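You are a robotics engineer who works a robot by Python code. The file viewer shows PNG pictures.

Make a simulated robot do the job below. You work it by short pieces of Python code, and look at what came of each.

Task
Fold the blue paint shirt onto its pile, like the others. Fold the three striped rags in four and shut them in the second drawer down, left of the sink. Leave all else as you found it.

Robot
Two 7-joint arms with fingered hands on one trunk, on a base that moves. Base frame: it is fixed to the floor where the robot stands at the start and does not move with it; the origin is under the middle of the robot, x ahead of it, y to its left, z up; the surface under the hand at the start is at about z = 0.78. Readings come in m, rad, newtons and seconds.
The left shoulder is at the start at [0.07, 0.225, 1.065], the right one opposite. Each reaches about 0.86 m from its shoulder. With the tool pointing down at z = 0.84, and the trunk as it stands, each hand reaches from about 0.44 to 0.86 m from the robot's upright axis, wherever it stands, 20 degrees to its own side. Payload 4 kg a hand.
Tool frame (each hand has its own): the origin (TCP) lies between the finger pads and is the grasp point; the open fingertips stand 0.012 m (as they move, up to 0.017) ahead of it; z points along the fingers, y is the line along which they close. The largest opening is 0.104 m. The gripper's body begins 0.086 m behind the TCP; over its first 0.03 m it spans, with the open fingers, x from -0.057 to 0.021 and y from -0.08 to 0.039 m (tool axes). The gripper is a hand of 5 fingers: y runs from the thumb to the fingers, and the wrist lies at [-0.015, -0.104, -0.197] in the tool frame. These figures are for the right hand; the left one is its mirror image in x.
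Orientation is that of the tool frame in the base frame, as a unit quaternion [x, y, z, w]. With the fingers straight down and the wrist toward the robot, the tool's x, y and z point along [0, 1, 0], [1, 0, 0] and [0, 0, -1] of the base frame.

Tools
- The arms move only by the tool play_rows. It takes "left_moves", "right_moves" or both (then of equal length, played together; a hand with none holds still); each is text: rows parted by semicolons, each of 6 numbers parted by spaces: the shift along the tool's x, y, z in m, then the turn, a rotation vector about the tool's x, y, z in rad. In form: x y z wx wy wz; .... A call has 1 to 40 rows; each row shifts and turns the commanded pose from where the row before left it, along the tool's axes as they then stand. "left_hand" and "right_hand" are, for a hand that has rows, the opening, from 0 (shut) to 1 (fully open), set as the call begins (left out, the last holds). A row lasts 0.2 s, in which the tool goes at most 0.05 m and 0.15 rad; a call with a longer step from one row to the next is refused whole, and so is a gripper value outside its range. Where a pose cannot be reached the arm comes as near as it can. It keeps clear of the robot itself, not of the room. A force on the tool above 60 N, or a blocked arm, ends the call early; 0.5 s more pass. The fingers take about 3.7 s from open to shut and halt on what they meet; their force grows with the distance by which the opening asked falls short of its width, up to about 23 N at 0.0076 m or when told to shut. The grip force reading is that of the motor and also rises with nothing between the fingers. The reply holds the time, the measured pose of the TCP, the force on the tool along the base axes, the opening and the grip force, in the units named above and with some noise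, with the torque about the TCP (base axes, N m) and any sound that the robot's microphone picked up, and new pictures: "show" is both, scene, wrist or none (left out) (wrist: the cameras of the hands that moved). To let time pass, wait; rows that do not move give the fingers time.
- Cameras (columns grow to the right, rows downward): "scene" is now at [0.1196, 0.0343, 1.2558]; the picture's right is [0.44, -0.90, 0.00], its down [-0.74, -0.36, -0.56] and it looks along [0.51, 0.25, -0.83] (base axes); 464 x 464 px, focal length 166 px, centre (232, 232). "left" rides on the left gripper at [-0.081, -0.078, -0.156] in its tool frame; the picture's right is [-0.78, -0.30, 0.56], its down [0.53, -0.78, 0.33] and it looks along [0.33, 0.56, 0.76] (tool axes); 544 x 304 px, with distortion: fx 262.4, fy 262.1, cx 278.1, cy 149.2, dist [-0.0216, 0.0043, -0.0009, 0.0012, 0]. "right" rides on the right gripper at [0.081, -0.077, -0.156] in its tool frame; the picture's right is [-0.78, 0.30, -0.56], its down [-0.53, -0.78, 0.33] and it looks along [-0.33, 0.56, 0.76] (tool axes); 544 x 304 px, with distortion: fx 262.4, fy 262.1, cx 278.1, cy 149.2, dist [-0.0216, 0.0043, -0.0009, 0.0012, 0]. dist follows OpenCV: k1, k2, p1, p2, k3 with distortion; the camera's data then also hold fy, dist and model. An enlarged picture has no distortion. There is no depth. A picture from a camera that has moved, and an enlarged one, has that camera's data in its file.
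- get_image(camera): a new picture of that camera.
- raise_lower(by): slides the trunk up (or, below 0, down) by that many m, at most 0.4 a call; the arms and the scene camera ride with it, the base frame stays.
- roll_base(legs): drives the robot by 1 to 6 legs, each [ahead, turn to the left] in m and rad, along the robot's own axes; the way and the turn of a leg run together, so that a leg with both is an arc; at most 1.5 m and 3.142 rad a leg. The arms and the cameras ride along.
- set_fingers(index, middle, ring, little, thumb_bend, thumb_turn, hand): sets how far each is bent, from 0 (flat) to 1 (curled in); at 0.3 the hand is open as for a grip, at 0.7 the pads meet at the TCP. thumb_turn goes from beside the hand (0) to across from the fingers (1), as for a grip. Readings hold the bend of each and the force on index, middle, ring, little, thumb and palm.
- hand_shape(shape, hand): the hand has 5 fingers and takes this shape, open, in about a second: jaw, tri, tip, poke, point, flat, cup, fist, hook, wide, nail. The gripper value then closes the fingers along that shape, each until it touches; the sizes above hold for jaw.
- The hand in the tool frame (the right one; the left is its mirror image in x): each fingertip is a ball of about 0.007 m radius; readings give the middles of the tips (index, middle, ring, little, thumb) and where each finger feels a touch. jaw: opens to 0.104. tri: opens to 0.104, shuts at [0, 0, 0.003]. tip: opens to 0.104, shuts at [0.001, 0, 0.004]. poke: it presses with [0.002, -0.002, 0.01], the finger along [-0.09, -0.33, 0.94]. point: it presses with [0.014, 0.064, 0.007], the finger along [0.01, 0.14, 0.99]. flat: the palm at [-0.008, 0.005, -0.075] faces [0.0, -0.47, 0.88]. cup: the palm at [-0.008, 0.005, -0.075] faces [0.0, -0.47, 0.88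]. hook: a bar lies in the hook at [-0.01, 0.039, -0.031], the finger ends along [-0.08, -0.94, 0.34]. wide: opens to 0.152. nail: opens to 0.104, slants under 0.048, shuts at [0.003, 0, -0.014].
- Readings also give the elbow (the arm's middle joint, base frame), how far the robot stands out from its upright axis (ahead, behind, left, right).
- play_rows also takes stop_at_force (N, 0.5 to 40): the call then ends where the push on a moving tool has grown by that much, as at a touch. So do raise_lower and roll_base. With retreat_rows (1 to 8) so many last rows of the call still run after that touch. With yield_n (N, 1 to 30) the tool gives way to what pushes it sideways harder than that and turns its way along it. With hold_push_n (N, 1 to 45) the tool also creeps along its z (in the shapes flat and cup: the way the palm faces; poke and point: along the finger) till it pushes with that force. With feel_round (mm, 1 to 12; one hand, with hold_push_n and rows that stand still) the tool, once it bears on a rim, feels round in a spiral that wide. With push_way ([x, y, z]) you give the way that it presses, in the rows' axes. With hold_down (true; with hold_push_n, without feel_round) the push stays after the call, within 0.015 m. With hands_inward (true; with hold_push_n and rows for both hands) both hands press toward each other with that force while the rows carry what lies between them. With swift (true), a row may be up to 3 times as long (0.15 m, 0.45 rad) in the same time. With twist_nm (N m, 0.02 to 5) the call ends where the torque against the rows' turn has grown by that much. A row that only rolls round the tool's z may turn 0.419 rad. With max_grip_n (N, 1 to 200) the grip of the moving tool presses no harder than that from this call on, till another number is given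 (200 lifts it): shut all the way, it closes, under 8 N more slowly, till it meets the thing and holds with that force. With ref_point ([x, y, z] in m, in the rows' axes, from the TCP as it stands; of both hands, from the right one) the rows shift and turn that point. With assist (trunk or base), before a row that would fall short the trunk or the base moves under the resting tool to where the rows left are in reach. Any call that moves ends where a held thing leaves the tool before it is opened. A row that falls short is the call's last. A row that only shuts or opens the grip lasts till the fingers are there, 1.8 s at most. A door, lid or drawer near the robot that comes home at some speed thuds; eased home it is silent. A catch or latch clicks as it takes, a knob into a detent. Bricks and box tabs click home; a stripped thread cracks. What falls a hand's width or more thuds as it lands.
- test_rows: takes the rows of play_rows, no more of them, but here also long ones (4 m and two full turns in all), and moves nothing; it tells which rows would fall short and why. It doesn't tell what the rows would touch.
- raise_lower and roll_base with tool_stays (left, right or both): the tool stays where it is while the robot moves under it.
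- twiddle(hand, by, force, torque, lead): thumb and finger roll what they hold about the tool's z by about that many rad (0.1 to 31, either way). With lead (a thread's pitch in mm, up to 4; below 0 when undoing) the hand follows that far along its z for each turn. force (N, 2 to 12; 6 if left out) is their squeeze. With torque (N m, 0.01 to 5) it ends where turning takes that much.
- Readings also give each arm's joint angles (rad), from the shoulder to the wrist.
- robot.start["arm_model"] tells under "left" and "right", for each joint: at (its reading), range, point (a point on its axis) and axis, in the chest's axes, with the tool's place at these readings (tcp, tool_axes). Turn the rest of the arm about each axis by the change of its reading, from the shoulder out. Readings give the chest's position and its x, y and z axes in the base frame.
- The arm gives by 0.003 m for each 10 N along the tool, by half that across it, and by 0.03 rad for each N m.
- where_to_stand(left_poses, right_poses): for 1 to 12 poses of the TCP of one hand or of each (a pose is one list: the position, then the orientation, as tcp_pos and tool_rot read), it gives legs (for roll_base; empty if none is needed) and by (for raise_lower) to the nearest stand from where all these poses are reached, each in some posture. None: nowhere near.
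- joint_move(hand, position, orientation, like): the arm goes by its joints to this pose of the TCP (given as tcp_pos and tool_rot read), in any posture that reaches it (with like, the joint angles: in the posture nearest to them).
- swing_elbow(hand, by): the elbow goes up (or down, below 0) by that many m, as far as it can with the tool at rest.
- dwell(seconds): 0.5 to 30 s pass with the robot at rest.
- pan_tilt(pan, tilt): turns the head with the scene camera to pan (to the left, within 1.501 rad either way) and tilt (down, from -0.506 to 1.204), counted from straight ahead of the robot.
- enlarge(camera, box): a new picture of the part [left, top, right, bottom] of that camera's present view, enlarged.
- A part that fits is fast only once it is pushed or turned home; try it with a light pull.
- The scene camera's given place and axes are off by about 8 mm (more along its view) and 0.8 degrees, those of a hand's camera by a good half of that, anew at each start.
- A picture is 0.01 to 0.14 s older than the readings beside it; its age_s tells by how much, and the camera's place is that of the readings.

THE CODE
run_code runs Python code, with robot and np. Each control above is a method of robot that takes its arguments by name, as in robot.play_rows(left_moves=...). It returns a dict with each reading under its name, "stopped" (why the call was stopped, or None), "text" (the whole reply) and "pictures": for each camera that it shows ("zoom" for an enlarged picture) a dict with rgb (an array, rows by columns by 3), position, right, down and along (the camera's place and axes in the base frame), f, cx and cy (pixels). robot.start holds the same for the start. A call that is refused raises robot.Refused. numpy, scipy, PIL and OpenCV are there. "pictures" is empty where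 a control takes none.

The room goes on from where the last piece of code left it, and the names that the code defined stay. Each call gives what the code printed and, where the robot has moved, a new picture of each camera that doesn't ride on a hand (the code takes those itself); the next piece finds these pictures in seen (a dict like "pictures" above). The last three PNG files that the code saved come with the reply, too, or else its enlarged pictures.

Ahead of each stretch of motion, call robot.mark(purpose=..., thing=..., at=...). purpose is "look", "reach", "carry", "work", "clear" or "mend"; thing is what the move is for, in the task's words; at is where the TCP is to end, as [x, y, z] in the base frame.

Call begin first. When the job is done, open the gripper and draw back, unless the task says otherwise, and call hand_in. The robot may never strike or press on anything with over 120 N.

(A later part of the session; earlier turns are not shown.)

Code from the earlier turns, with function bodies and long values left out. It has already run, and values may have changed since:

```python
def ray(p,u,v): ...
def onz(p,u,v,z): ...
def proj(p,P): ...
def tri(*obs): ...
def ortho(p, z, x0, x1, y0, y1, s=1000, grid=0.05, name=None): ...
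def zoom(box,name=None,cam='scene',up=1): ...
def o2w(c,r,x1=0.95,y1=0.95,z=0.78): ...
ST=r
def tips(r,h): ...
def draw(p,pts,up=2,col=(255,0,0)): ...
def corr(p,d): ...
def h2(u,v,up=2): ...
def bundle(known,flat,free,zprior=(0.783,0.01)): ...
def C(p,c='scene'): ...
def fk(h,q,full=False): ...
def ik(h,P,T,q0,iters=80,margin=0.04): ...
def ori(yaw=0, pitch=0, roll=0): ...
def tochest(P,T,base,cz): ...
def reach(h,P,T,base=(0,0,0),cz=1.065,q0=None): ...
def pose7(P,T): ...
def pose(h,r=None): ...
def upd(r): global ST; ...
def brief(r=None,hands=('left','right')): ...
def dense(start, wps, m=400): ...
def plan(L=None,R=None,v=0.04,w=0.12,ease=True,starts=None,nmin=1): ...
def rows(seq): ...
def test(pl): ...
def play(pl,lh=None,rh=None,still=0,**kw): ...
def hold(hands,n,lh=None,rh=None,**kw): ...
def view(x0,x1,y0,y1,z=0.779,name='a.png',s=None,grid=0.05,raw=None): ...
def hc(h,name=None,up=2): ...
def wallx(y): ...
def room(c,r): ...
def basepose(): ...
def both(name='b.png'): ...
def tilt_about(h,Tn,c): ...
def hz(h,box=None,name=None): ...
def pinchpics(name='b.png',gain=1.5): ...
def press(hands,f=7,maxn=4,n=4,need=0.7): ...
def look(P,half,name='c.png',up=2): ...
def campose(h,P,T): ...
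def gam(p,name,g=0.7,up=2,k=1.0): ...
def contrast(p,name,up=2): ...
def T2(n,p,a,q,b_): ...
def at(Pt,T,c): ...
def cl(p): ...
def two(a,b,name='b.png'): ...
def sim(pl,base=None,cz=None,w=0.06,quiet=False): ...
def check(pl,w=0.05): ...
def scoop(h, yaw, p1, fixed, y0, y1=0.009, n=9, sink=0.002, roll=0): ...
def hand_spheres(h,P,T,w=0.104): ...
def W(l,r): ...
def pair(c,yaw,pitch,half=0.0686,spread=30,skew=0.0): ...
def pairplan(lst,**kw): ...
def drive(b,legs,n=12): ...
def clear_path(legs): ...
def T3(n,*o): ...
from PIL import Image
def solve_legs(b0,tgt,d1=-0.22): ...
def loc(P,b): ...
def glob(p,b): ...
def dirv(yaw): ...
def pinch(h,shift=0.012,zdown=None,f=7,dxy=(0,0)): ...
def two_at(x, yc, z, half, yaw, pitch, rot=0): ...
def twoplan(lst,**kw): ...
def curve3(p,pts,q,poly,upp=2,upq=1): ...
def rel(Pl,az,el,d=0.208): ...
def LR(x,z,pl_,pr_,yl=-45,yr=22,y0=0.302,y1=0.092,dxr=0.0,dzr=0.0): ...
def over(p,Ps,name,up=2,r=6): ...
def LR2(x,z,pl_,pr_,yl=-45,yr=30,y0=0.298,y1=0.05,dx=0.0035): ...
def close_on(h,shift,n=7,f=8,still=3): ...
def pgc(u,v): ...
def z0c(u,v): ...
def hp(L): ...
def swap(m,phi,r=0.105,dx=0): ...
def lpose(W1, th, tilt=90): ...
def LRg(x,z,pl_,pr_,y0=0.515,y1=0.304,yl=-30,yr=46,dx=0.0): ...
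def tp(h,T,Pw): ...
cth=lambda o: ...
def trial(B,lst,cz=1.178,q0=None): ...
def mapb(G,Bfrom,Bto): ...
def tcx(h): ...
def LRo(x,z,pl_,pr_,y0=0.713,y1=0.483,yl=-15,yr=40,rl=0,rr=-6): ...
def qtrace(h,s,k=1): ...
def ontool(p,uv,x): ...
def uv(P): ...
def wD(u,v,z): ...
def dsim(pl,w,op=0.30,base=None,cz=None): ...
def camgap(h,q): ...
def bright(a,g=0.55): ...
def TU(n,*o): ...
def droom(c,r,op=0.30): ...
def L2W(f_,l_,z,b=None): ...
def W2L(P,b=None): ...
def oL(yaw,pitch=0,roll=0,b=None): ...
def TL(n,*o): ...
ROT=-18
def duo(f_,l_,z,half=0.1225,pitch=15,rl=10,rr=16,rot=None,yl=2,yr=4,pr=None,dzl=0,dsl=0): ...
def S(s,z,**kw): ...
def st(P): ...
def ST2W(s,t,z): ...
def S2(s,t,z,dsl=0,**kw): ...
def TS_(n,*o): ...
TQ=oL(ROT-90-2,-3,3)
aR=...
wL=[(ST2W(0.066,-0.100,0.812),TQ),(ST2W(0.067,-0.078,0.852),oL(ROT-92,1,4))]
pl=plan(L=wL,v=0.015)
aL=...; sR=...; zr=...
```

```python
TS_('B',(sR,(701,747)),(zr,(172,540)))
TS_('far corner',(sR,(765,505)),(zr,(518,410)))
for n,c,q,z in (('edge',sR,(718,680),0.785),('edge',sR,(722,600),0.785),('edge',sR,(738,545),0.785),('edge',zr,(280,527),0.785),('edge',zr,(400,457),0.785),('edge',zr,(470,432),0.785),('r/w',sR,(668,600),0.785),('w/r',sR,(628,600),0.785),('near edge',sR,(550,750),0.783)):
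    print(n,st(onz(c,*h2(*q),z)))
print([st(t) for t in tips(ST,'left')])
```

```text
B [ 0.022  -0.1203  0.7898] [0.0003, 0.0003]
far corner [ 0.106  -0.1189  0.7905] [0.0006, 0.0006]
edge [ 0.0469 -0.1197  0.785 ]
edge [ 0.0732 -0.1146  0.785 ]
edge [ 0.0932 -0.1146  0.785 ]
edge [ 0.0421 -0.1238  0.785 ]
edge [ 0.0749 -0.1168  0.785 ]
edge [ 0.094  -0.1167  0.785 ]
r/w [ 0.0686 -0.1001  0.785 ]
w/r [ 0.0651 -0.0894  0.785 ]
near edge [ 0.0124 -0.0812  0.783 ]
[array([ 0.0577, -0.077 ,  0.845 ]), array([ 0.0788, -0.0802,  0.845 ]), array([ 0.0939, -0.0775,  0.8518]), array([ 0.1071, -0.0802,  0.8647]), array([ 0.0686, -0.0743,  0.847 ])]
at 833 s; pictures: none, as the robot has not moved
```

```python
TQ=oL(ROT-92,-5,2)
cfl=[0.001,0.002,0.0044]
pl=plan(L=[at(ST2W(0.068,-0.100,0.815),TQ,cfl),at(ST2W(0.068,-0.109,0.7925),TQ,cfl)],v=0.016)
robot.mark(purpose="mend",thing="the red striped rag",at=list(map(float,ST2W(0.067,-0.105,0.794))))
play(pl);press(['left'],f=4,n=3,maxn=2);brief(hands=('left',))
P,T=pose('left');d=T[:,1].copy();d[2]=0;d/=np.linalg.norm(d)
play({'left':[(P+d*0.019*i/4,T) for i in range(5)]},hold_push_n=4);brief(hands=('left',));print([st(t) for t in tips(ST,'left')])
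zr=hz('right',[0,0,200,150]);Image.fromarray(bright(zr['rgb'],0.7)).resize((1088,614),Image.LANCZOS).save('e.png');sR=look(L2W(0.57,-0.05,0.80),0.13,'c.png')
```

```text
t 837.0 stopped: None | base [0.0261, 0.0859, 0.226] chest [0.0239, 0.0861, 1.1864]
  left [0.5711 0.1205 0.7943] z [ 0.05  0.08 -1.  ] y [-0.12 -0.99 -0.08] F [-1.3, -0.9, 3.9] w 0.0 g 16.1 ff [0.0, 0.0, 0.0, 0.0, 0.1, 0.0] q [ 1.02  0.   -1.14  0.94  1.39 -1.27 -1.19] elb [0.324, 0.368, 1.021]
  >> ["left joints allow a turn about the tool's z of: [0.524, -2.269]", 'stops so far: 2, the hardest at 81 N']
t 838.2 stopped: None | base [0.0261, 0.0859, 0.226] chest [0.0235, 0.0863, 1.1865]
  left [0.5686 0.1024 0.7938] z [ 0.05  0.08 -1.  ] y [-0.11 -0.99 -0.09] F [-0.5, 2.6, 5.1] w 0.0 g 16.2 ff [0.0, 0.1, 0.0, 0.0, 0.0, 0.0] q [ 1.02 -0.04 -1.15  0.92  1.37 -1.26 -1.16] elb [0.325, 0.356, 1.021]
  >> ["left joints allow a turn about the tool's z of: [0.349, -2.094]", 'stops so far: 2, the hardest at 81 N']
[array([ 0.0584, -0.1255,  0.7891]), array([ 0.0796, -0.1284,  0.7883]), array([ 0.0948, -0.1262,  0.7949]), array([ 0.1084, -0.13  ,  0.8071]), array([ 0.0693, -0.1228,  0.7911])]
at 839 s; pictures: scene, e.png, c.png
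```

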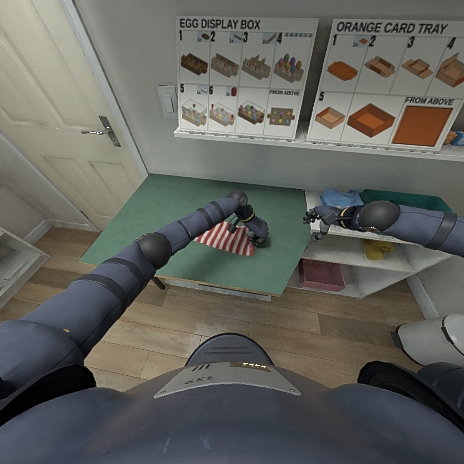

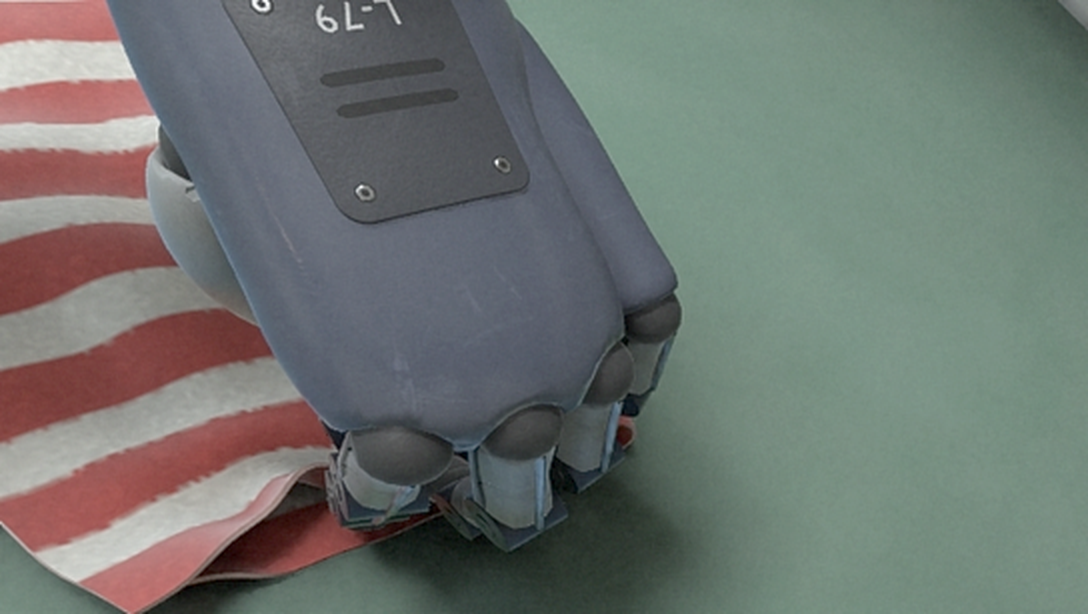

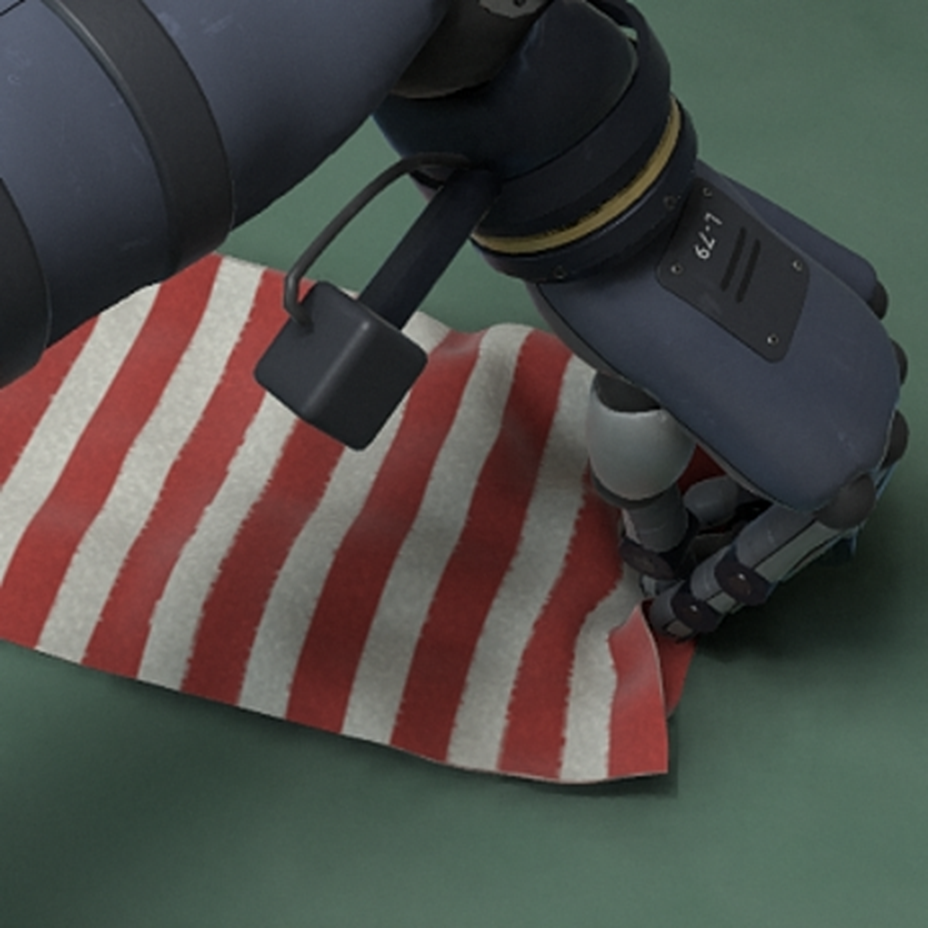

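```python
YW=ROT-92+np.degrees(basepose()[2])
pl=scoop('left',YW,-8,'fingers',0.002,y1=0.030,n=8,sink=-0.0006,roll=2)
play(pl,lh=0.44,still=1);print(ST['left_gripper_width'],[st(t) for t in tips(ST,'left')])
P,T=pose('left');ci=T.T@(tips(ST,'left')[:2].mean(0)-P);F=tips(ST,'left')[:2].mean(0)
play(plan(L=[at(F,ori(YW,0.8,1),ci)],w=0.06,nmin=3,ease=False));press(['left'],f=8,n=3);brief(hands=('left',));print([st(t) for t in tips(ST,'left')])
zl=hz('left',[190,120,390,290]);Image.fromarray(zl['rgb']).resize((1088,614),Image.LANCZOS).save('b.png')
zr=hz('right',[0,0,200,150]);Image.fromarray(bright(zr['rgb'],0.7)).resize((1088,614),Image.LANCZOS).save('e.png');sR=look(L2W(0.57,-0.05,0.80),0.13,'c.png')
```

```text
0.0449 [array([ 0.0604, -0.1266,  0.7896]), array([ 0.0773, -0.1284,  0.7892]), array([ 0.094 , -0.1296,  0.7942]), array([ 0.1082, -0.1346,  0.806 ]), array([ 0.0693, -0.0683,  0.7983])]
t 844.5 stopped: None | base [0.0261, 0.0859, 0.226] chest [0.0233, 0.0861, 1.1862]
  left [0.572  0.1306 0.7928] z [ 0.02 -0.01 -1.  ] y [-0.12 -0.99  0.01] F [-0.2, -1.6, 6.2] w 0.0463 g 0.0 ff [0.0, 0.0, 0.0, 0.1, 0.0, 0.0] q [ 1.02  0.03 -1.14  0.89  1.52 -1.26 -1.29] elb [0.322, 0.378, 1.021]
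  >> ["left joints allow a turn about the tool's z of: [0.349, -2.443]", 'stops so far: 2, the hardest at 81 N']
[array([ 0.0613, -0.1259,  0.7892]), array([ 0.0781, -0.1275,  0.7888]), array([ 0.0949, -0.1277,  0.7936]), array([ 0.1095, -0.1308,  0.8059]), array([ 0.0686, -0.0658,  0.791 ])]
at 845 s; pictures: scene, b.png, e.png, c.png
```

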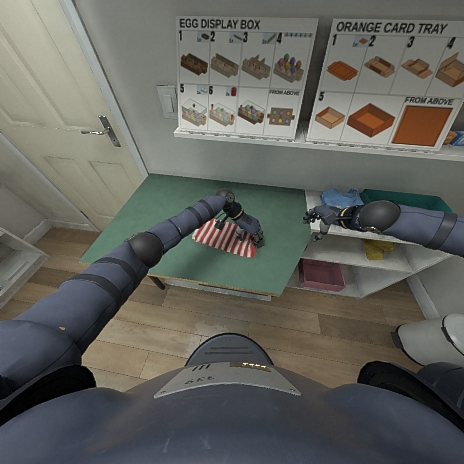

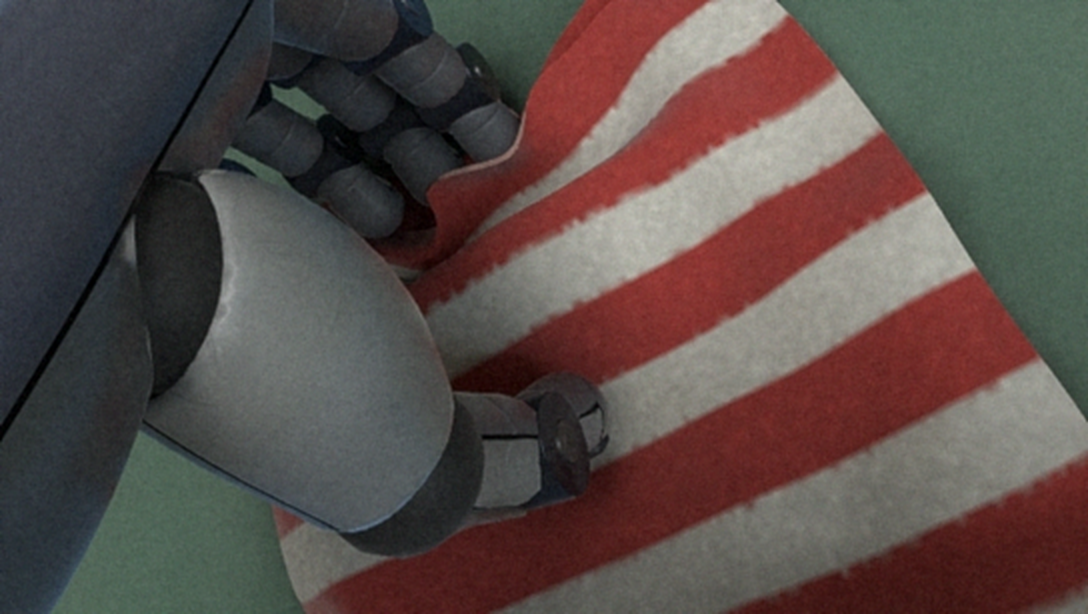

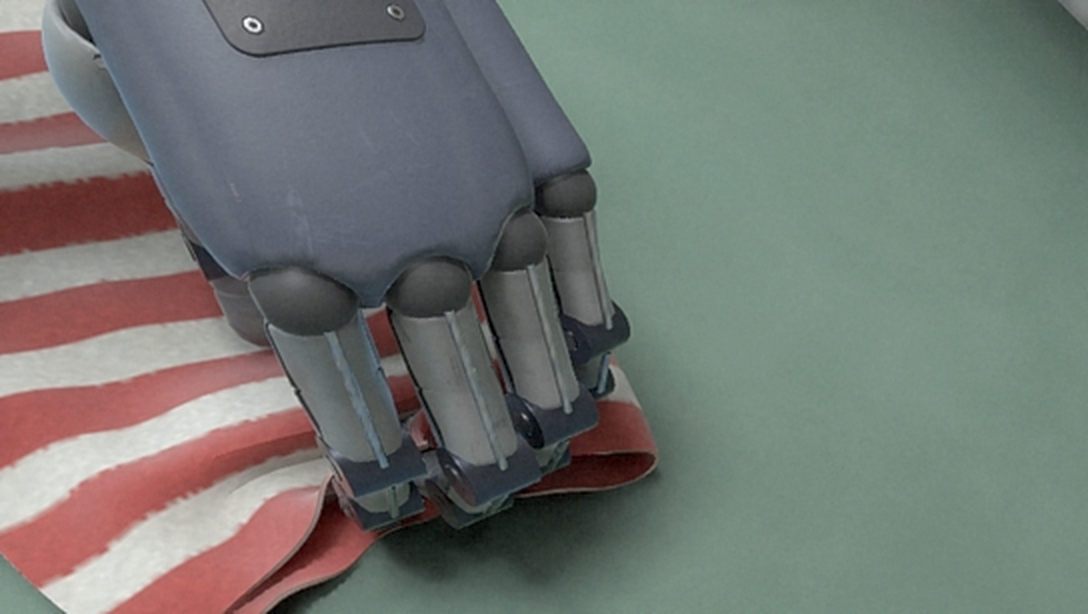

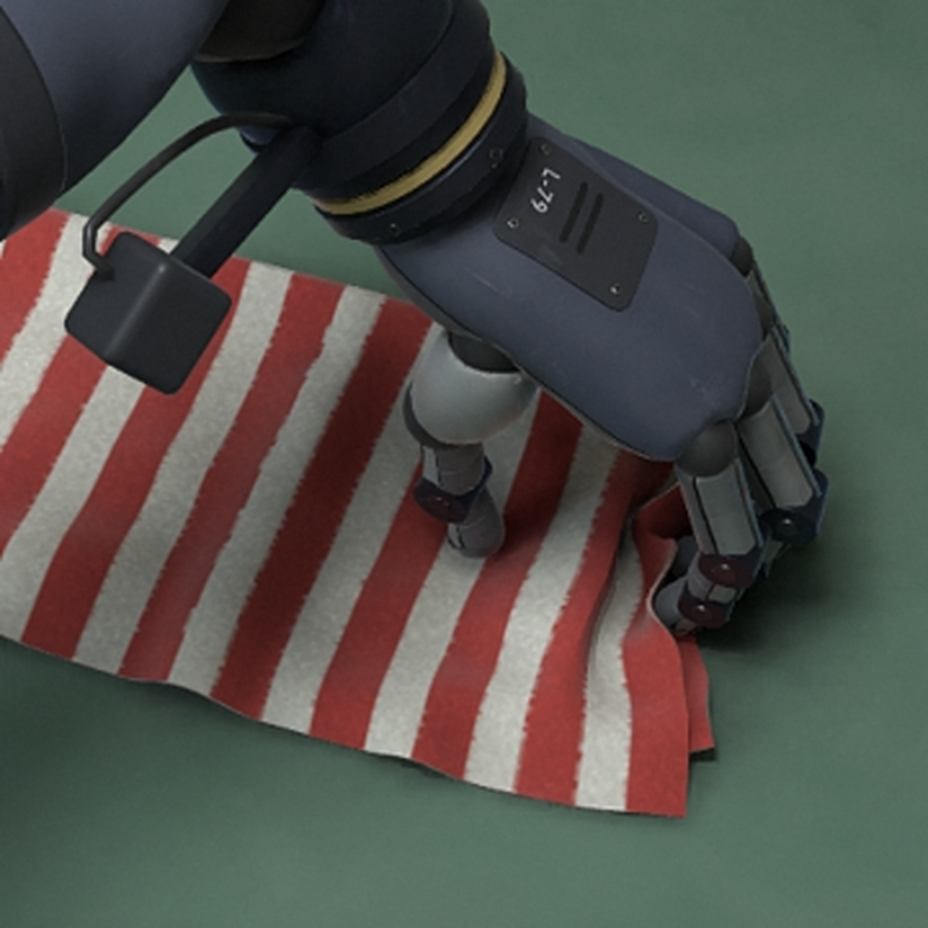

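```python
P,T=pose('left');F=tips(ST,'left')[:2].mean(0);ci=T.T@(F-P)
play(plan(L=[at(F-[0,0,0.001],ori(YW,2.6,1),ci)],nmin=1,ease=False));press(['left'],f=9,n=3);print(ST['left_force'],[st(t) for t in tips(ST,'left')])
robot.mark(purpose="work",thing="the red striped rag",at=list(map(float,ST2W(0.067,-0.075,0.793))))
close_on('left',-0.021,n=8,f=9)
zl=hz('left',[190,120,390,290]);Image.fromarray(zl['rgb']).resize((1088,614),Image.LANCZOS).save('b.png')
zr=hz('right',[0,0,200,150]);Image.fromarray(bright(zr['rgb'],0.7)).resize((1088,614),Image.LANCZOS).save('e.png');sR=look(L2W(0.57,-0.05,0.80),0.13,'c.png')
```

```text
[-0.8, -0.3, 8.3] [array([ 0.0619, -0.126 ,  0.7916]), array([ 0.0788, -0.1276,  0.7912]), array([ 0.0956, -0.1277,  0.796 ]), array([ 0.1102, -0.1303,  0.8082]), array([ 0.0694, -0.066 ,  0.7903])]
t 851.0 stopped: None | base [0.026, 0.0859, 0.226] chest [0.0225, 0.0859, 1.1861]
  left [0.5741 0.1491 0.7939] z [ 0.01 -0.05 -1.  ] y [-0.12 -0.99  0.05] F [-2.9, -3.8, 8.2] w 0.0 g 16.2 ff [0.0, 0.0, 0.0, 0.1, 0.0, 0.0] q [ 1.01  0.06 -1.1   0.87  1.56 -1.28 -1.35] elb [0.319, 0.388, 1.019]
  >> ["left joints allow a turn about the tool's z of: [0.349, -2.618]", 'stops so far: 2, the hardest at 81 N']
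[[-0.0031, 0.0034, 0.0042], [0.0103, 0.0036, 0.0033], [0.0278, 0.0009, 0.0001], [0.0428, 0.0021, -0.012], [0.0013, -0.0118, 0.0024]] [0.68, 0.71, 0.72, 0.72, 0.68, 1.0]
at 852 s; pictures: scene, b.png, e.png, c.png
```

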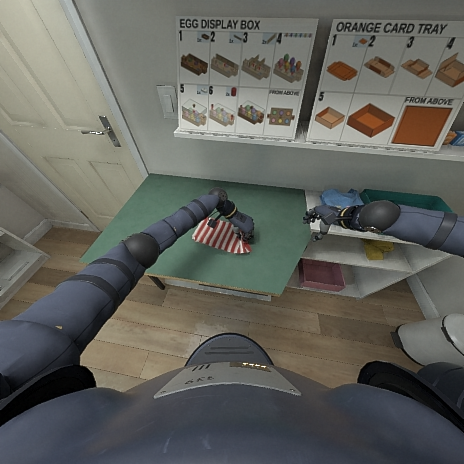

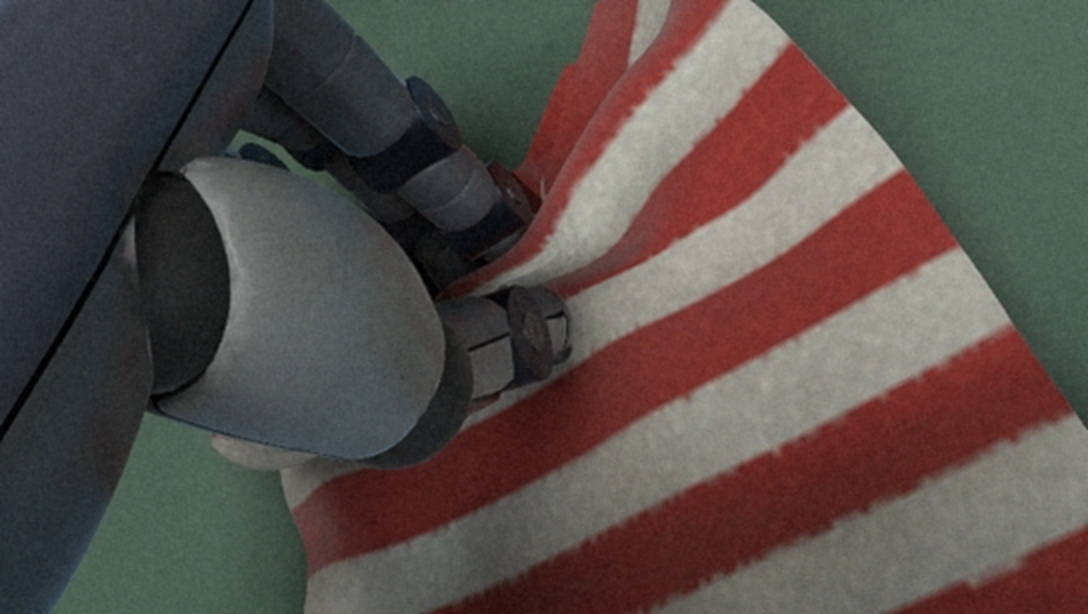

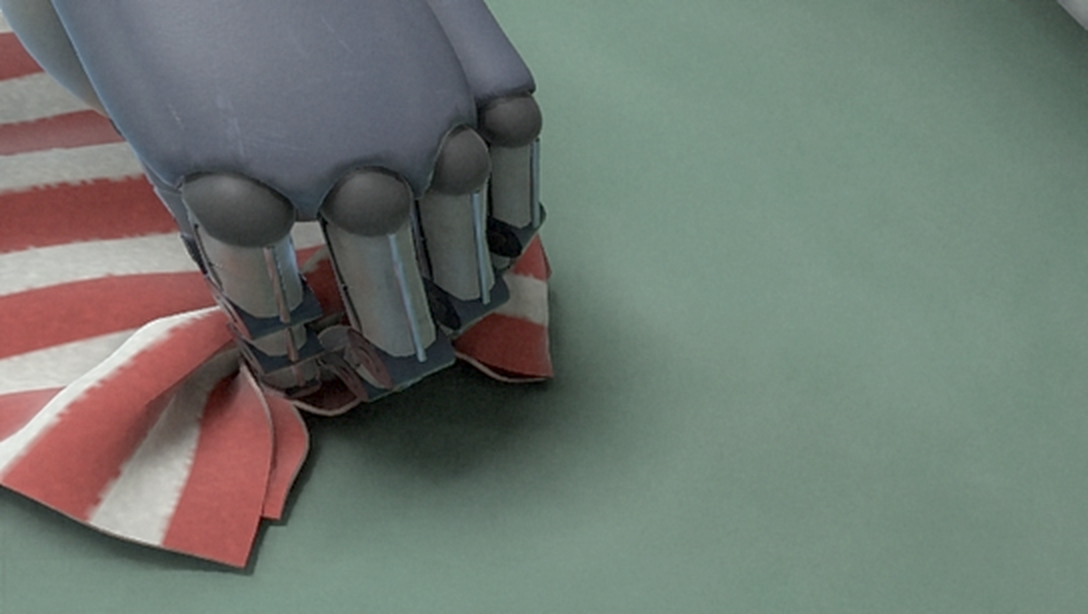

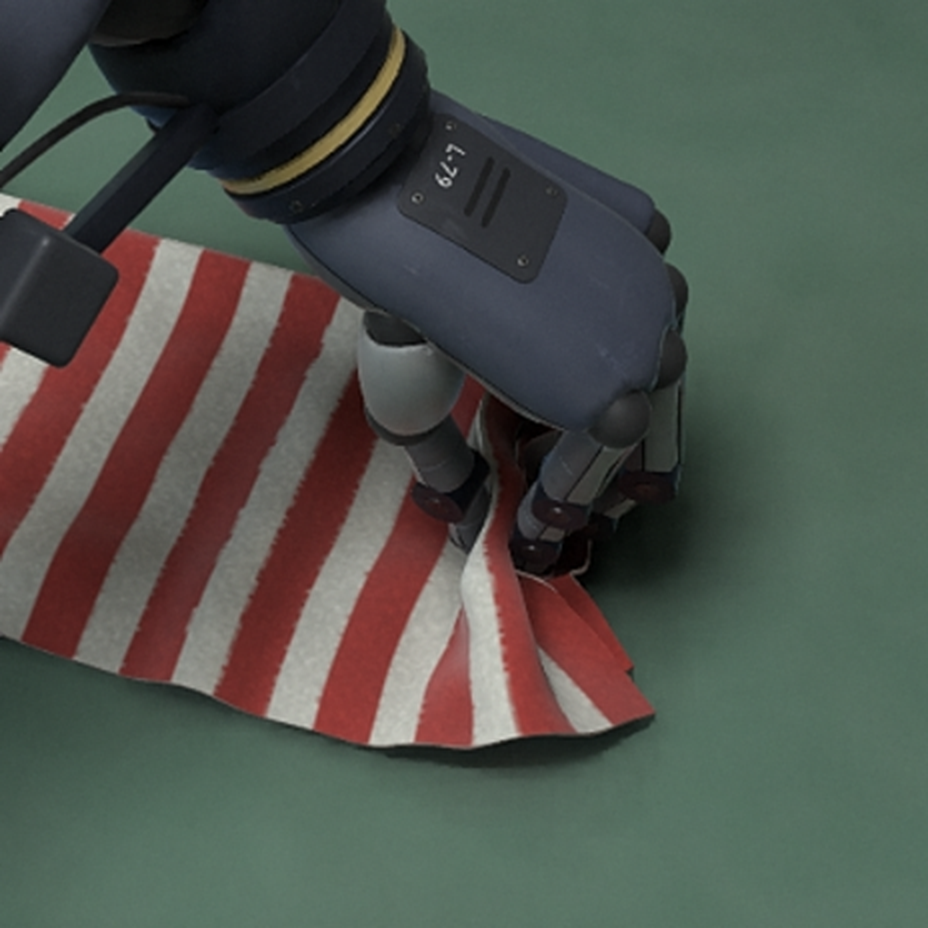

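```python
print(st(pose('left')[0]))
wL=[(ST2W(0.068,-0.070,0.812),oL(ROT-92,2,1)),(ST2W(0.069,-0.040,0.846),oL(ROT-91,4,3)),(ST2W(0.071,0.008,0.864),oL(ROT-90,8,7))]
wL2=[(ST2W(0.074,0.053,0.849),oL(ROT-90,11,10)),(ST2W(0.075,0.076,0.820),oL(ROT-90,12,11))]
pl=plan(L=wL+wL2,v=0.016,w=0.08);ok=check(pl,w=W(0.0,0.06));qtrace('left',pl['left'],3)
pl=plan(L=wL,v=0.016,w=0.08)
if ok:
    robot.mark(purpose="work",thing="the red striped rag",at=list(map(float,wL2[-1][0])))
    play(pl);brief(hands=('left',))
    aL,aR=both('b.png');sR=look(L2W(0.59,0.03,0.81),0.15,'c.png')
```

```text
[ 0.0692 -0.0779  0.7939]
left err 0.0003 at 14/14 {'wall': (0.346, 0, 11), 'shelf': (0.151, 5, 11), 'tips': (-0.0, 0, 3), 'table': (0.037, 0, 4)} q end [ 0.96  0.36 -0.9   0.93  1.73 -1.34 -1.67]
hands apart 0.164 at row 0 (7,0)
14 rows: ['every row is in reach']
0 [0.574 0.149 0.794] 0.0 [ 1.01  0.06 -1.1   0.87  1.56 -1.29 -1.35]
3 [0.575 0.168 0.829] 0.0 [ 1.04  0.14 -1.08  0.99  1.57 -1.32 -1.28]
6 [0.58  0.206 0.857] 0.0 [ 1.04  0.25 -1.02  1.09  1.61 -1.34 -1.31]
9 [0.586 0.252 0.861] 0.0 [ 1.01  0.34 -0.95  1.09  1.68 -1.34 -1.43]
12 [0.592 0.292 0.836] 0.0 [ 0.97  0.37 -0.9   0.99  1.72 -1.34 -1.6 ]
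14 [0.593 0.302 0.82 ] 0.0 [ 0.96  0.36 -0.9   0.93  1.73 -1.34 -1.67]
t 856.1 stopped: None | base [0.0261, 0.0859, 0.226] chest [0.024, 0.0861, 1.1861]
  left [0.5841 0.2356 0.8603] z [ 0.11 -0.14 -0.98] y [-0.09 -0.99  0.13] F [-0.1, -2.8, 0.5] w 0.0 g 15.9 ff [0.1, 0.0, 0.0, 0.0, 0.0, 0.0] q [ 1.01  0.3  -0.96  1.1   1.63 -1.35 -1.37] elb [0.293, 0.464, 1.026]
  >> ["left joints allow a turn about the tool's z of: [1.571, -2.967]", 'stops so far: 2, the hardest at 81 N']
at 857 s; pictures: scene, b.png, c.png
```

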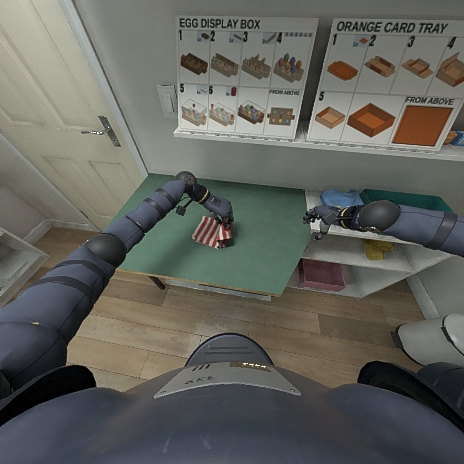

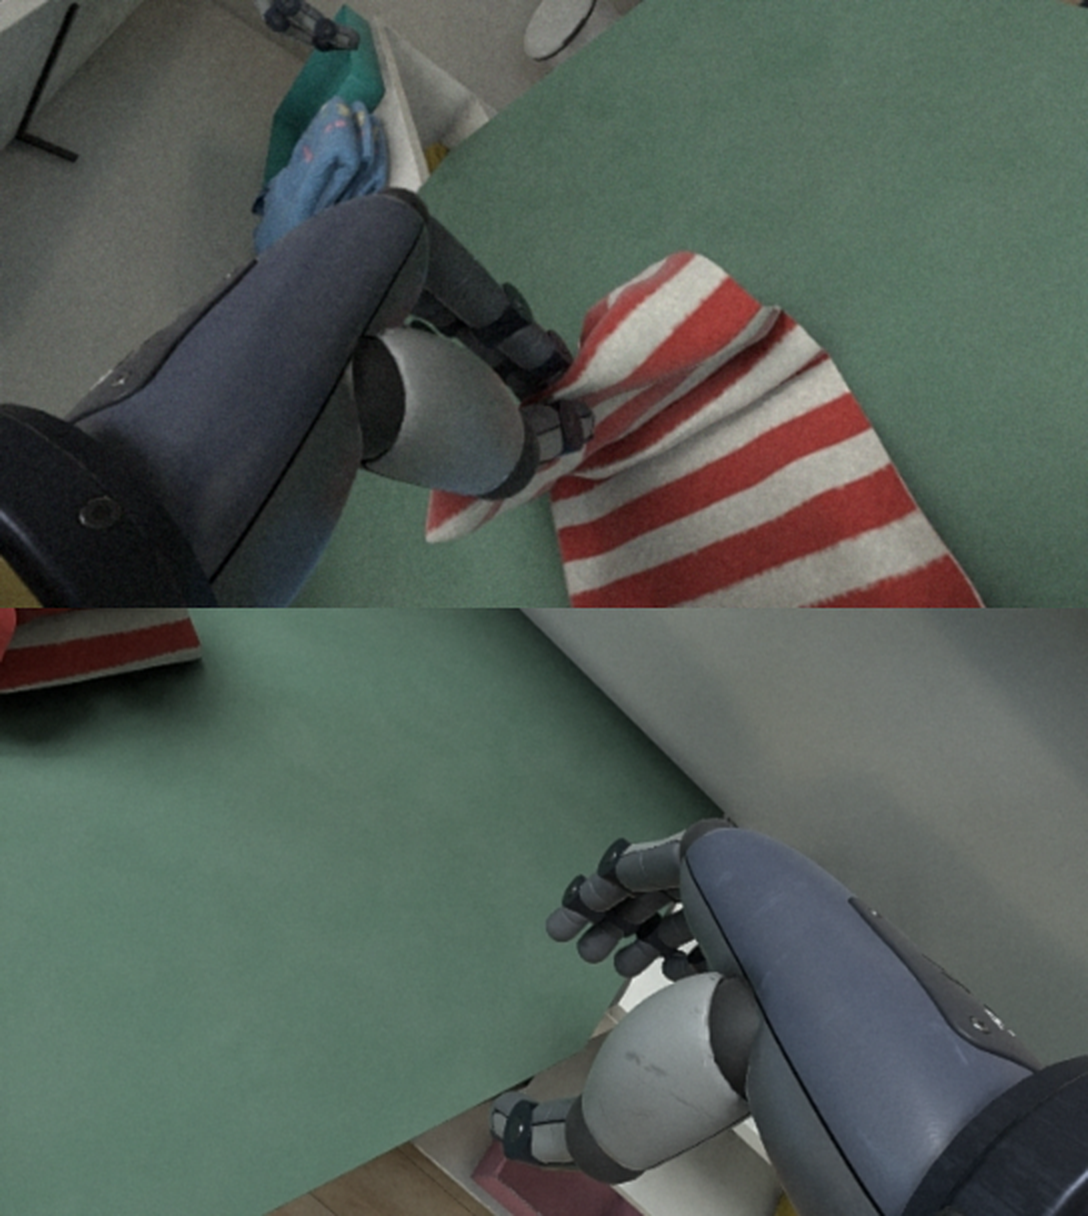

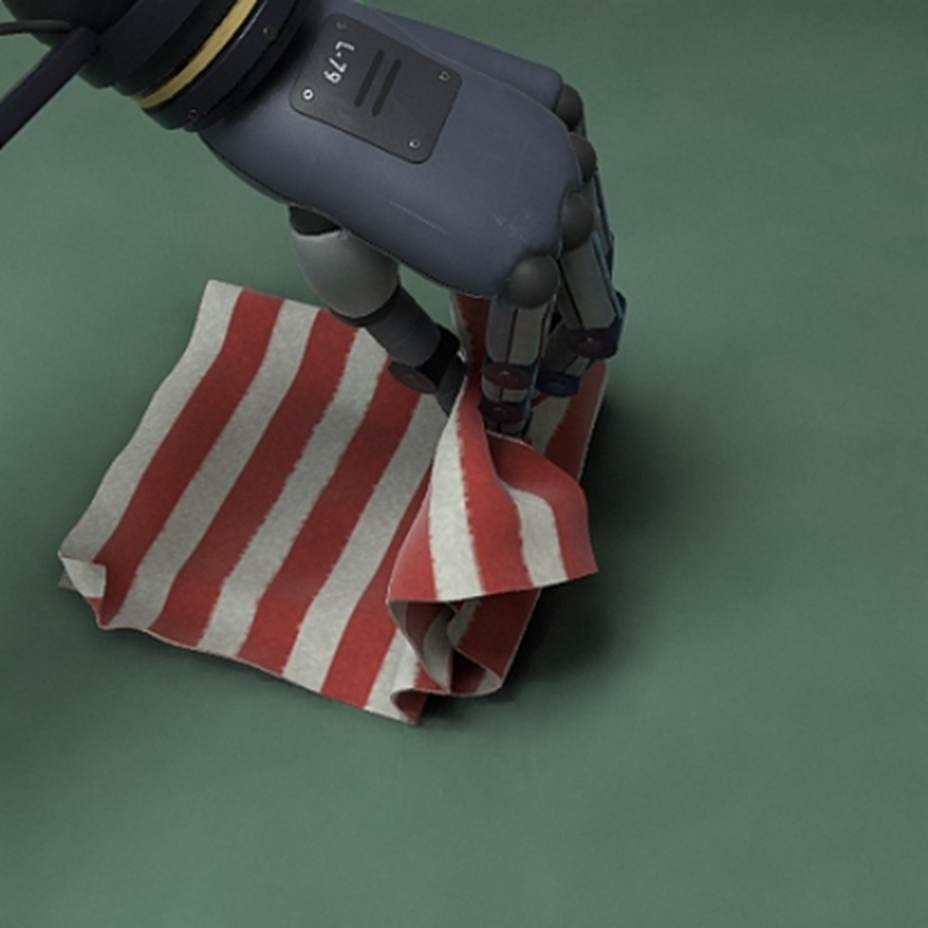

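```python
wL2=[(ST2W(0.074,0.056,0.851),oL(ROT-90,11,10)),(ST2W(0.075,0.082,0.822),oL(ROT-90,12,11))]
pl=plan(L=wL2,v=0.016,w=0.08)
play(pl,still=1);brief(hands=('left',))
aL=hc('left','b.png');sR=look(L2W(0.60,0.06,0.80),0.13,'c.png')
```

```text
t 862.6 stopped: None | base [0.0261, 0.0859, 0.226] chest [0.024, 0.0862, 1.186]
  left [0.5954 0.3089 0.8214] z [ 0.18 -0.22 -0.96] y [-0.09 -0.97  0.21] F [0.0, -1.3, 0.9] w 0.0 g 16.0 ff [0.0, 0.0, 0.0, 0.0, 0.0, 0.1] q [ 0.96  0.36 -0.89  0.92  1.74 -1.35 -1.69] elb [0.276, 0.481, 1.017]
  >> ["left joints allow a turn about the tool's z of: [0.873, -3.665]", 'stops so far: 2, the hardest at 81 N']
at 863 s; pictures: scene, b.png, c.png
```

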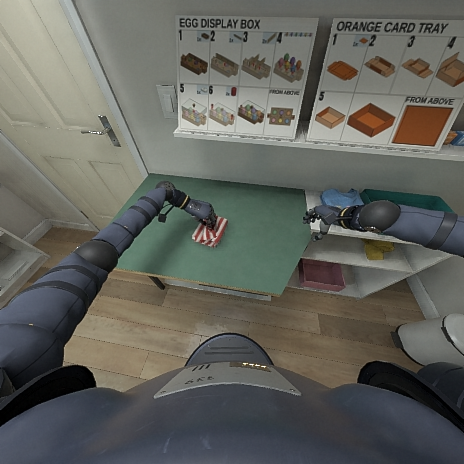

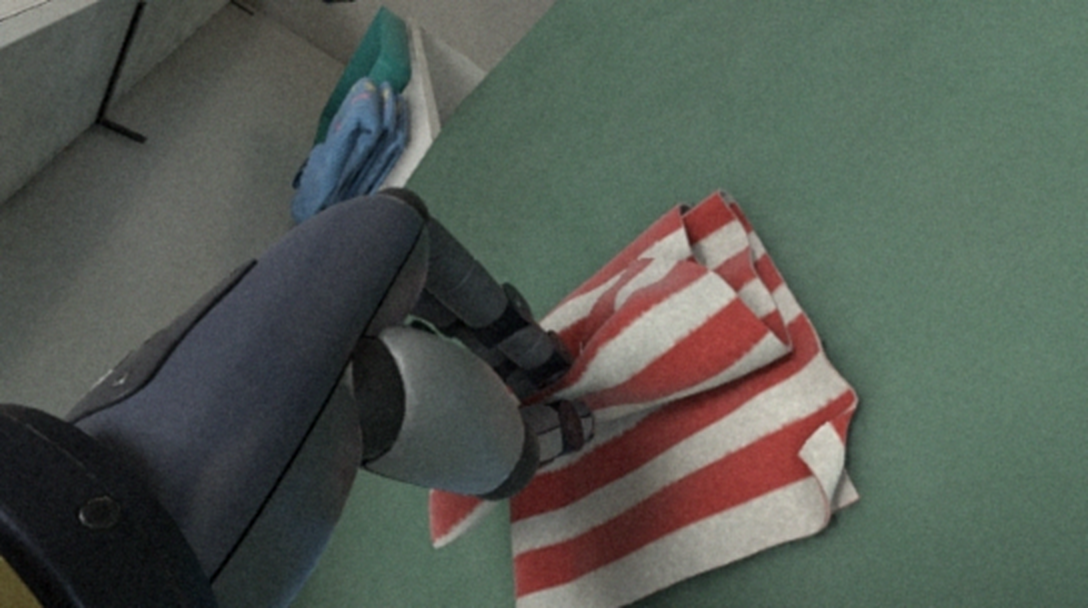

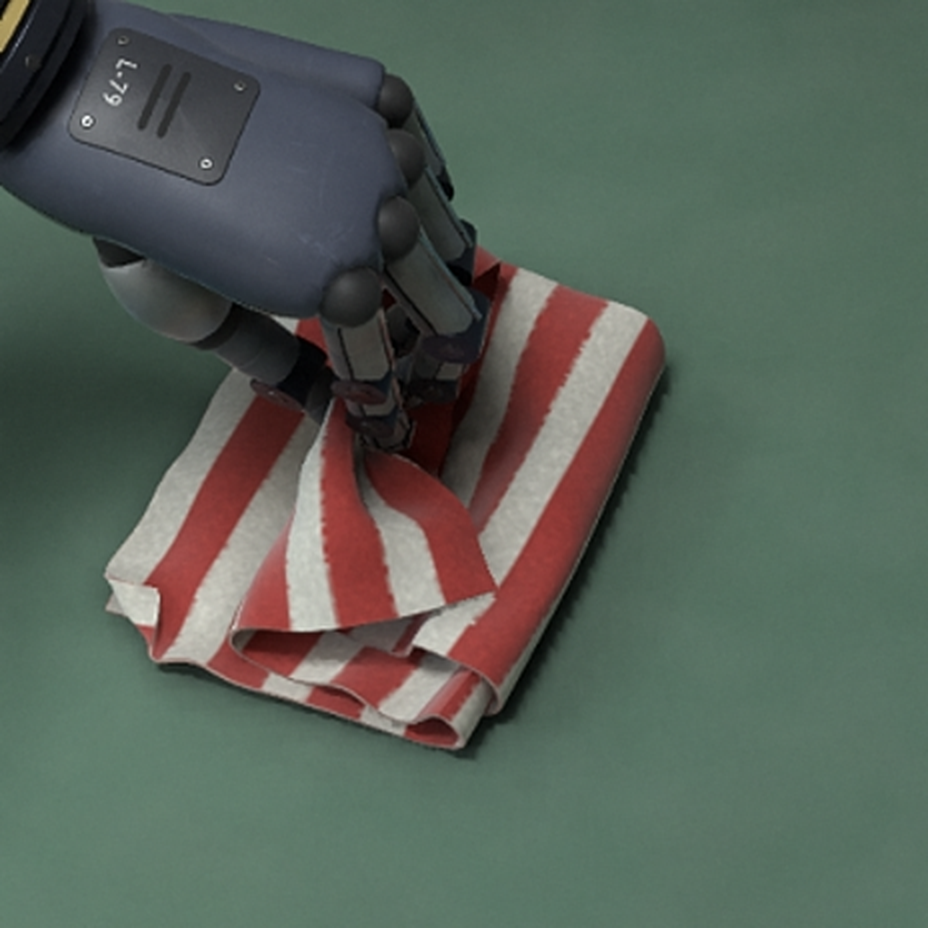

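```python
P,T=pose('left');th=P+T@np.array([0,-0.011,0.003]);s_=[(P,T)]
n=9;tdir=ST2W(0,1,0)-ST2W(0,0,0)
for k in range(1,n+1):
    a=k/n;Tn=oL(ROT-90,12-27*min(1,a*1.1),11-4*a);yo=-0.011-0.024*a
    s_.append((th+tdir*0.006*a+[0,0,0.014*a]-Tn@np.array([0,yo,0.003]),Tn))
pl={'left':s_}
print([st(p+t@np.array([0,0.004+0.03*i/n,0.004])) for i,(p,t) in enumerate(s_)])
if check(pl,w=W(0.05,0.06)):
    robot.mark(purpose='clear',thing='the red striped rag',at=[float(x) for x in s_[-1][0]])
    play(pl,lh=0.52,still=1);brief(hands=('left',));print([st(t) for t in tips(ST,'left')])
    aL=hc('left','b.png');sR=look(L2W(0.60,0.06,0.80),0.13,'c.png')
```

```text
[array([0.0758, 0.0778, 0.8184]), array([0.0758, 0.0724, 0.82  ]), array([0.0759, 0.067 , 0.8209]), array([0.0759, 0.0617, 0.8211]), array([0.0758, 0.0564, 0.8207]), array([0.0758, 0.0512, 0.8195]), array([0.0758, 0.0463, 0.8177]), array([0.0759, 0.0416, 0.8152]), array([0.0758, 0.0372, 0.8121]), array([0.0758, 0.0323, 0.8114])]
left err 0.0001 at 9/9 {'wall': (0.348, 1, 2), 'shelf': (0.152, 9, 11), 'tips': (0.021, 0, 3), 'table': (0.051, 8, 4)} q end [ 1.1   0.3  -1.15  1.1   1.38 -1.35 -1.28]
hands apart 0.276 at row 9 (7,0)
9 rows: ['every row is in reach']
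t 867.2 stopped: None | base [0.0261, 0.0859, 0.226] chest [0.0241, 0.0862, 1.186]
  left [0.594  0.2901 0.824 ] z [ 0.15  0.25 -0.96] y [-0.08 -0.96 -0.26] F [-0.1, 0.0, 1.5] w 0.054 g 0.0 ff [0.0, 0.1, 0.0, 0.0, 0.1, 0.0] q [ 1.09  0.3  -1.13  1.1   1.36 -1.36 -1.27] elb [0.303, 0.465, 1.045]
  >> ["left joints allow a turn about the tool's z of: [0.873, -3.316]", 'stops so far: 2, the hardest at 81 N']
[array([0.0709, 0.032 , 0.8098]), array([0.0862, 0.0313, 0.8133]), array([0.102 , 0.0296, 0.8178]), array([0.1153, 0.0235, 0.8317]), array([0.0755, 0.0991, 0.8307])]
at 868 s; pictures: scene, b.png, c.png
```

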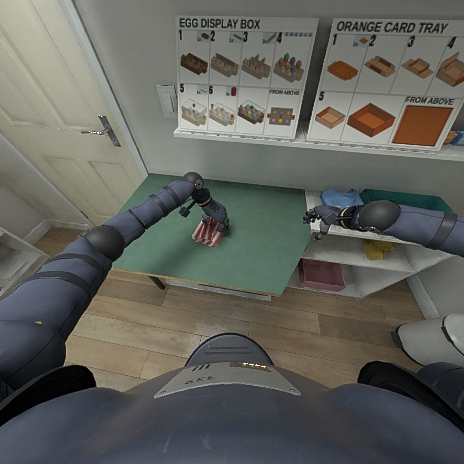

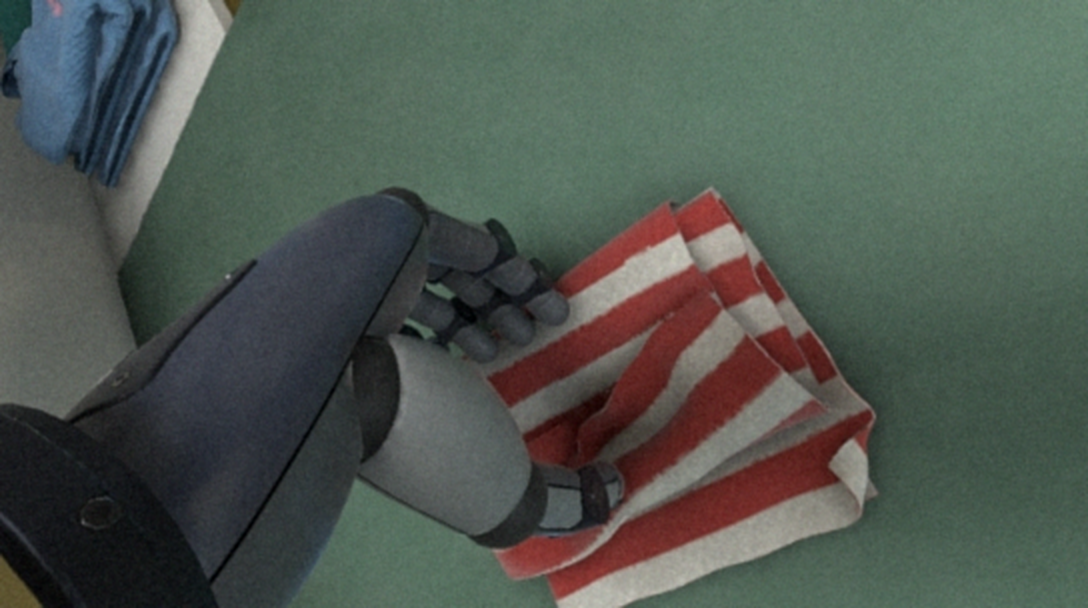

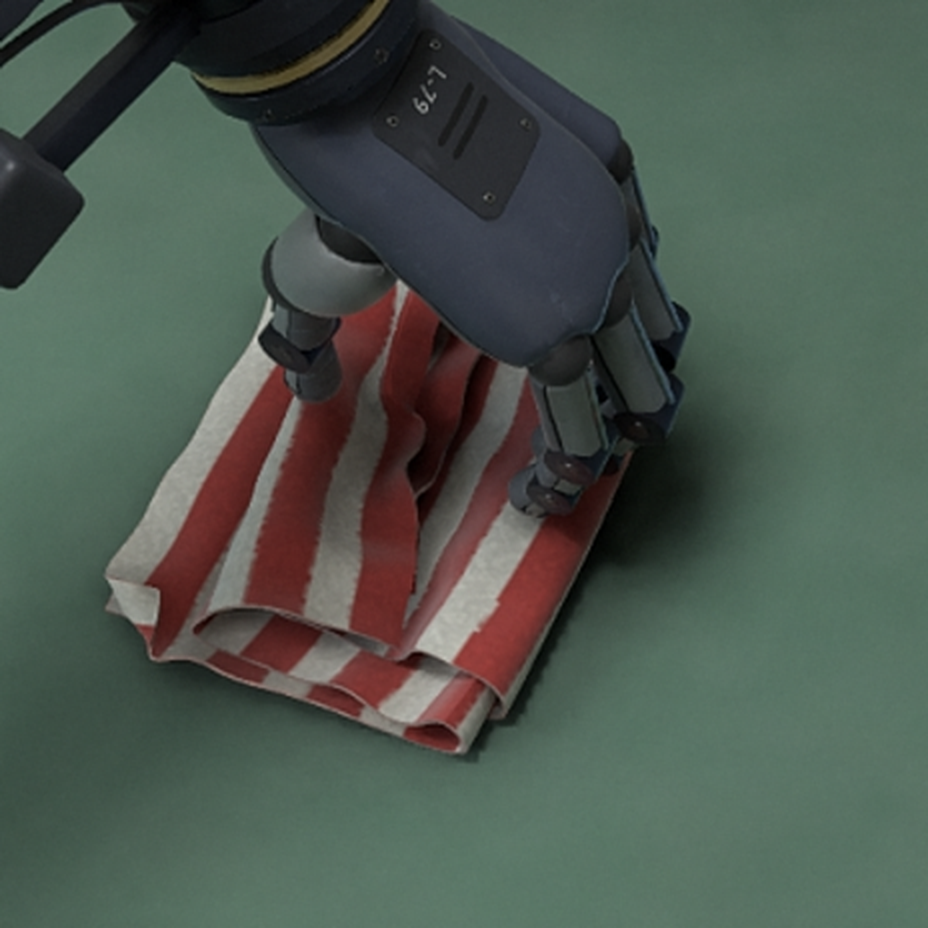

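```python
TS_('A',(sR,(403,645)),(aL,(712,292)))
TS_('edge mid',(sR,(409,465)),(aL,(578,437)))
TS_('hinge near',(sR,(195,632)),(aL,(828,410)))
TS_('flap top r/w near',(sR,(245,606)),(aL,(783,370)))
TS_('moved half near r/w',(sR,(453,660)),(aL,(682,231)))
TS_('moved half near w/r',(sR,(412,654)),(aL,(695,262)))
TS_('fold near outer',(sR,(500,715)),(aL,(672,203)))
TS_('fold near inner',(sR,(462,752)),(aL,(712,187)))
TS_('left near',(sR,(106,609)),(aL,(877,492)))
```

```text
A [0.0233 0.0569 0.7843] [0.0011, 0.0011]
edge mid [0.0915 0.0778 0.7886] [0.0077, 0.0077]
hinge near [0.0118 0.113  0.7841] [0.0017, 0.0017]
flap top r/w near [0.0127 0.0955 0.8032] [0.0014, 0.0014]
moved half near r/w [0.0156 0.0366 0.7983] [0.0003, 0.0003]
moved half near w/r [0.0175 0.0486 0.795 ] [0.0018, 0.0018]
fold near outer [0.0134 0.0212 0.7841] [0.0026, 0.0026]
fold near inner [-0.0017  0.0267  0.7846] [0.0024, 0.0024]
left near [0.0148 0.1424 0.7781] [0.0023, 0.0023]
at 868 s; pictures: none, as the robot has not moved
```

```python
for n,q,z in (('left near',(106,609),0.783),('left mid',(190,450),0.785),('fold near outer',(508,712),0.787),('fold mid',(580,560),0.787),('fold near inner',(467,748),0.787),('A',(403,645),0.793),('edge mid',(412,470),0.80),('hinge near',(195,632),0.793),('hinge mid',(285,420),0.797)):
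    print(n,st(onz(sR,*h2(*q),z)))
for n,q,z in (('left near',(877,492),0.783),('left mid',(700,570),0.785),('fold near outer',(672,203),0.79),('fold mid',(570,275),0.79),('A',(712,292),0.793),('edge mid',(578,437),0.80),('hinge near',(828,410),0.793)):
    print(n,st(onz(aL,*h2(*q),z)))
```

```text
left near [0.0107 0.1422 0.783 ]
left mid [0.0701 0.1428 0.785 ]
fold near outer [0.0106 0.0197 0.787 ]
fold mid [0.066 0.018 0.787]
fold near inner [-0.0038  0.0262  0.787 ]
A [0.019  0.0535 0.793 ]
edge mid [0.0727 0.0715 0.8   ]
hinge near [0.0053 0.1103 0.793 ]
hinge mid [0.0809 0.1152 0.797 ]
left near [0.0153 0.1396 0.783 ]
left mid [0.0826 0.1398 0.785 ]
fold near outer [0.0147 0.0221 0.79  ]
fold mid [0.0663 0.0181 0.79  ]
A [0.0205 0.0595 0.793 ]
edge mid [0.0933 0.0778 0.8   ]
hinge near [0.0114 0.1113 0.793 ]
at 868 s; pictures: none, as the robot has not moved
```

```python
P,T=pose('left');ci=T.T@(tips(ST,'left')[:2].mean(0)-P);TT=oL(ROT-90,-15,0)
wL=[at(ST2W(0.074,0.043,0.802),TT,ci),at(ST2W(0.072,0.060,0.7975),TT,ci),at(ST2W(0.072,0.092,0.7975),TT,ci)]
pl=plan(L=wL,v=0.009,w=0.06)
if check(pl,w=W(0.055,0.06)):
    robot.mark(purpose='work',thing='the red striped rag',at=[float(x) for x in wL[-1][0]])
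    play(pl,still=1);brief(hands=('left',));print([st(t) for t in tips(ST,'left')])
    aL=hc('left','b.png');sR=look(L2W(0.60,0.06,0.80),0.11,'c.png')
```

```text
left err 0.0003 at 8/9 {'wall': (0.325, 9, 11), 'shelf': (0.132, 9, 11), 'tips': (0.009, 9, 0), 'table': (0.038, 9, 4)} q end [ 1.12  0.29 -1.12  0.87  1.43 -1.45 -1.43]
hands apart 0.276 at row 0 (7,0)
9 rows: ['every row is in reach']
t 871.8 stopped: None | base [0.0261, 0.0859, 0.226] chest [0.024, 0.0863, 1.186]
  left [0.594  0.3506 0.8101] z [ 0.02  0.25 -0.97] y [-0.09 -0.96 -0.25] F [-1.8, -3.3, 1.3] w 0.054 g 0.1 ff [0.0, 0.0, 0.0, 0.0, 0.0, 0.0] q [ 1.12  0.28 -1.11  0.85  1.42 -1.46 -1.44] elb [0.311, 0.46, 1.0549]
  >> ["left joints allow a turn about the tool's z of: [0.349, -3.665]", 'stops so far: 2, the hardest at 81 N']
[array([0.0647, 0.0919, 0.7967]), array([0.0803, 0.0916, 0.7982]), array([0.0966, 0.0903, 0.8007]), array([0.1116, 0.0846, 0.8127]), array([0.0703, 0.1592, 0.8166])]
at 872 s; pictures: scene, b.png, c.png
```

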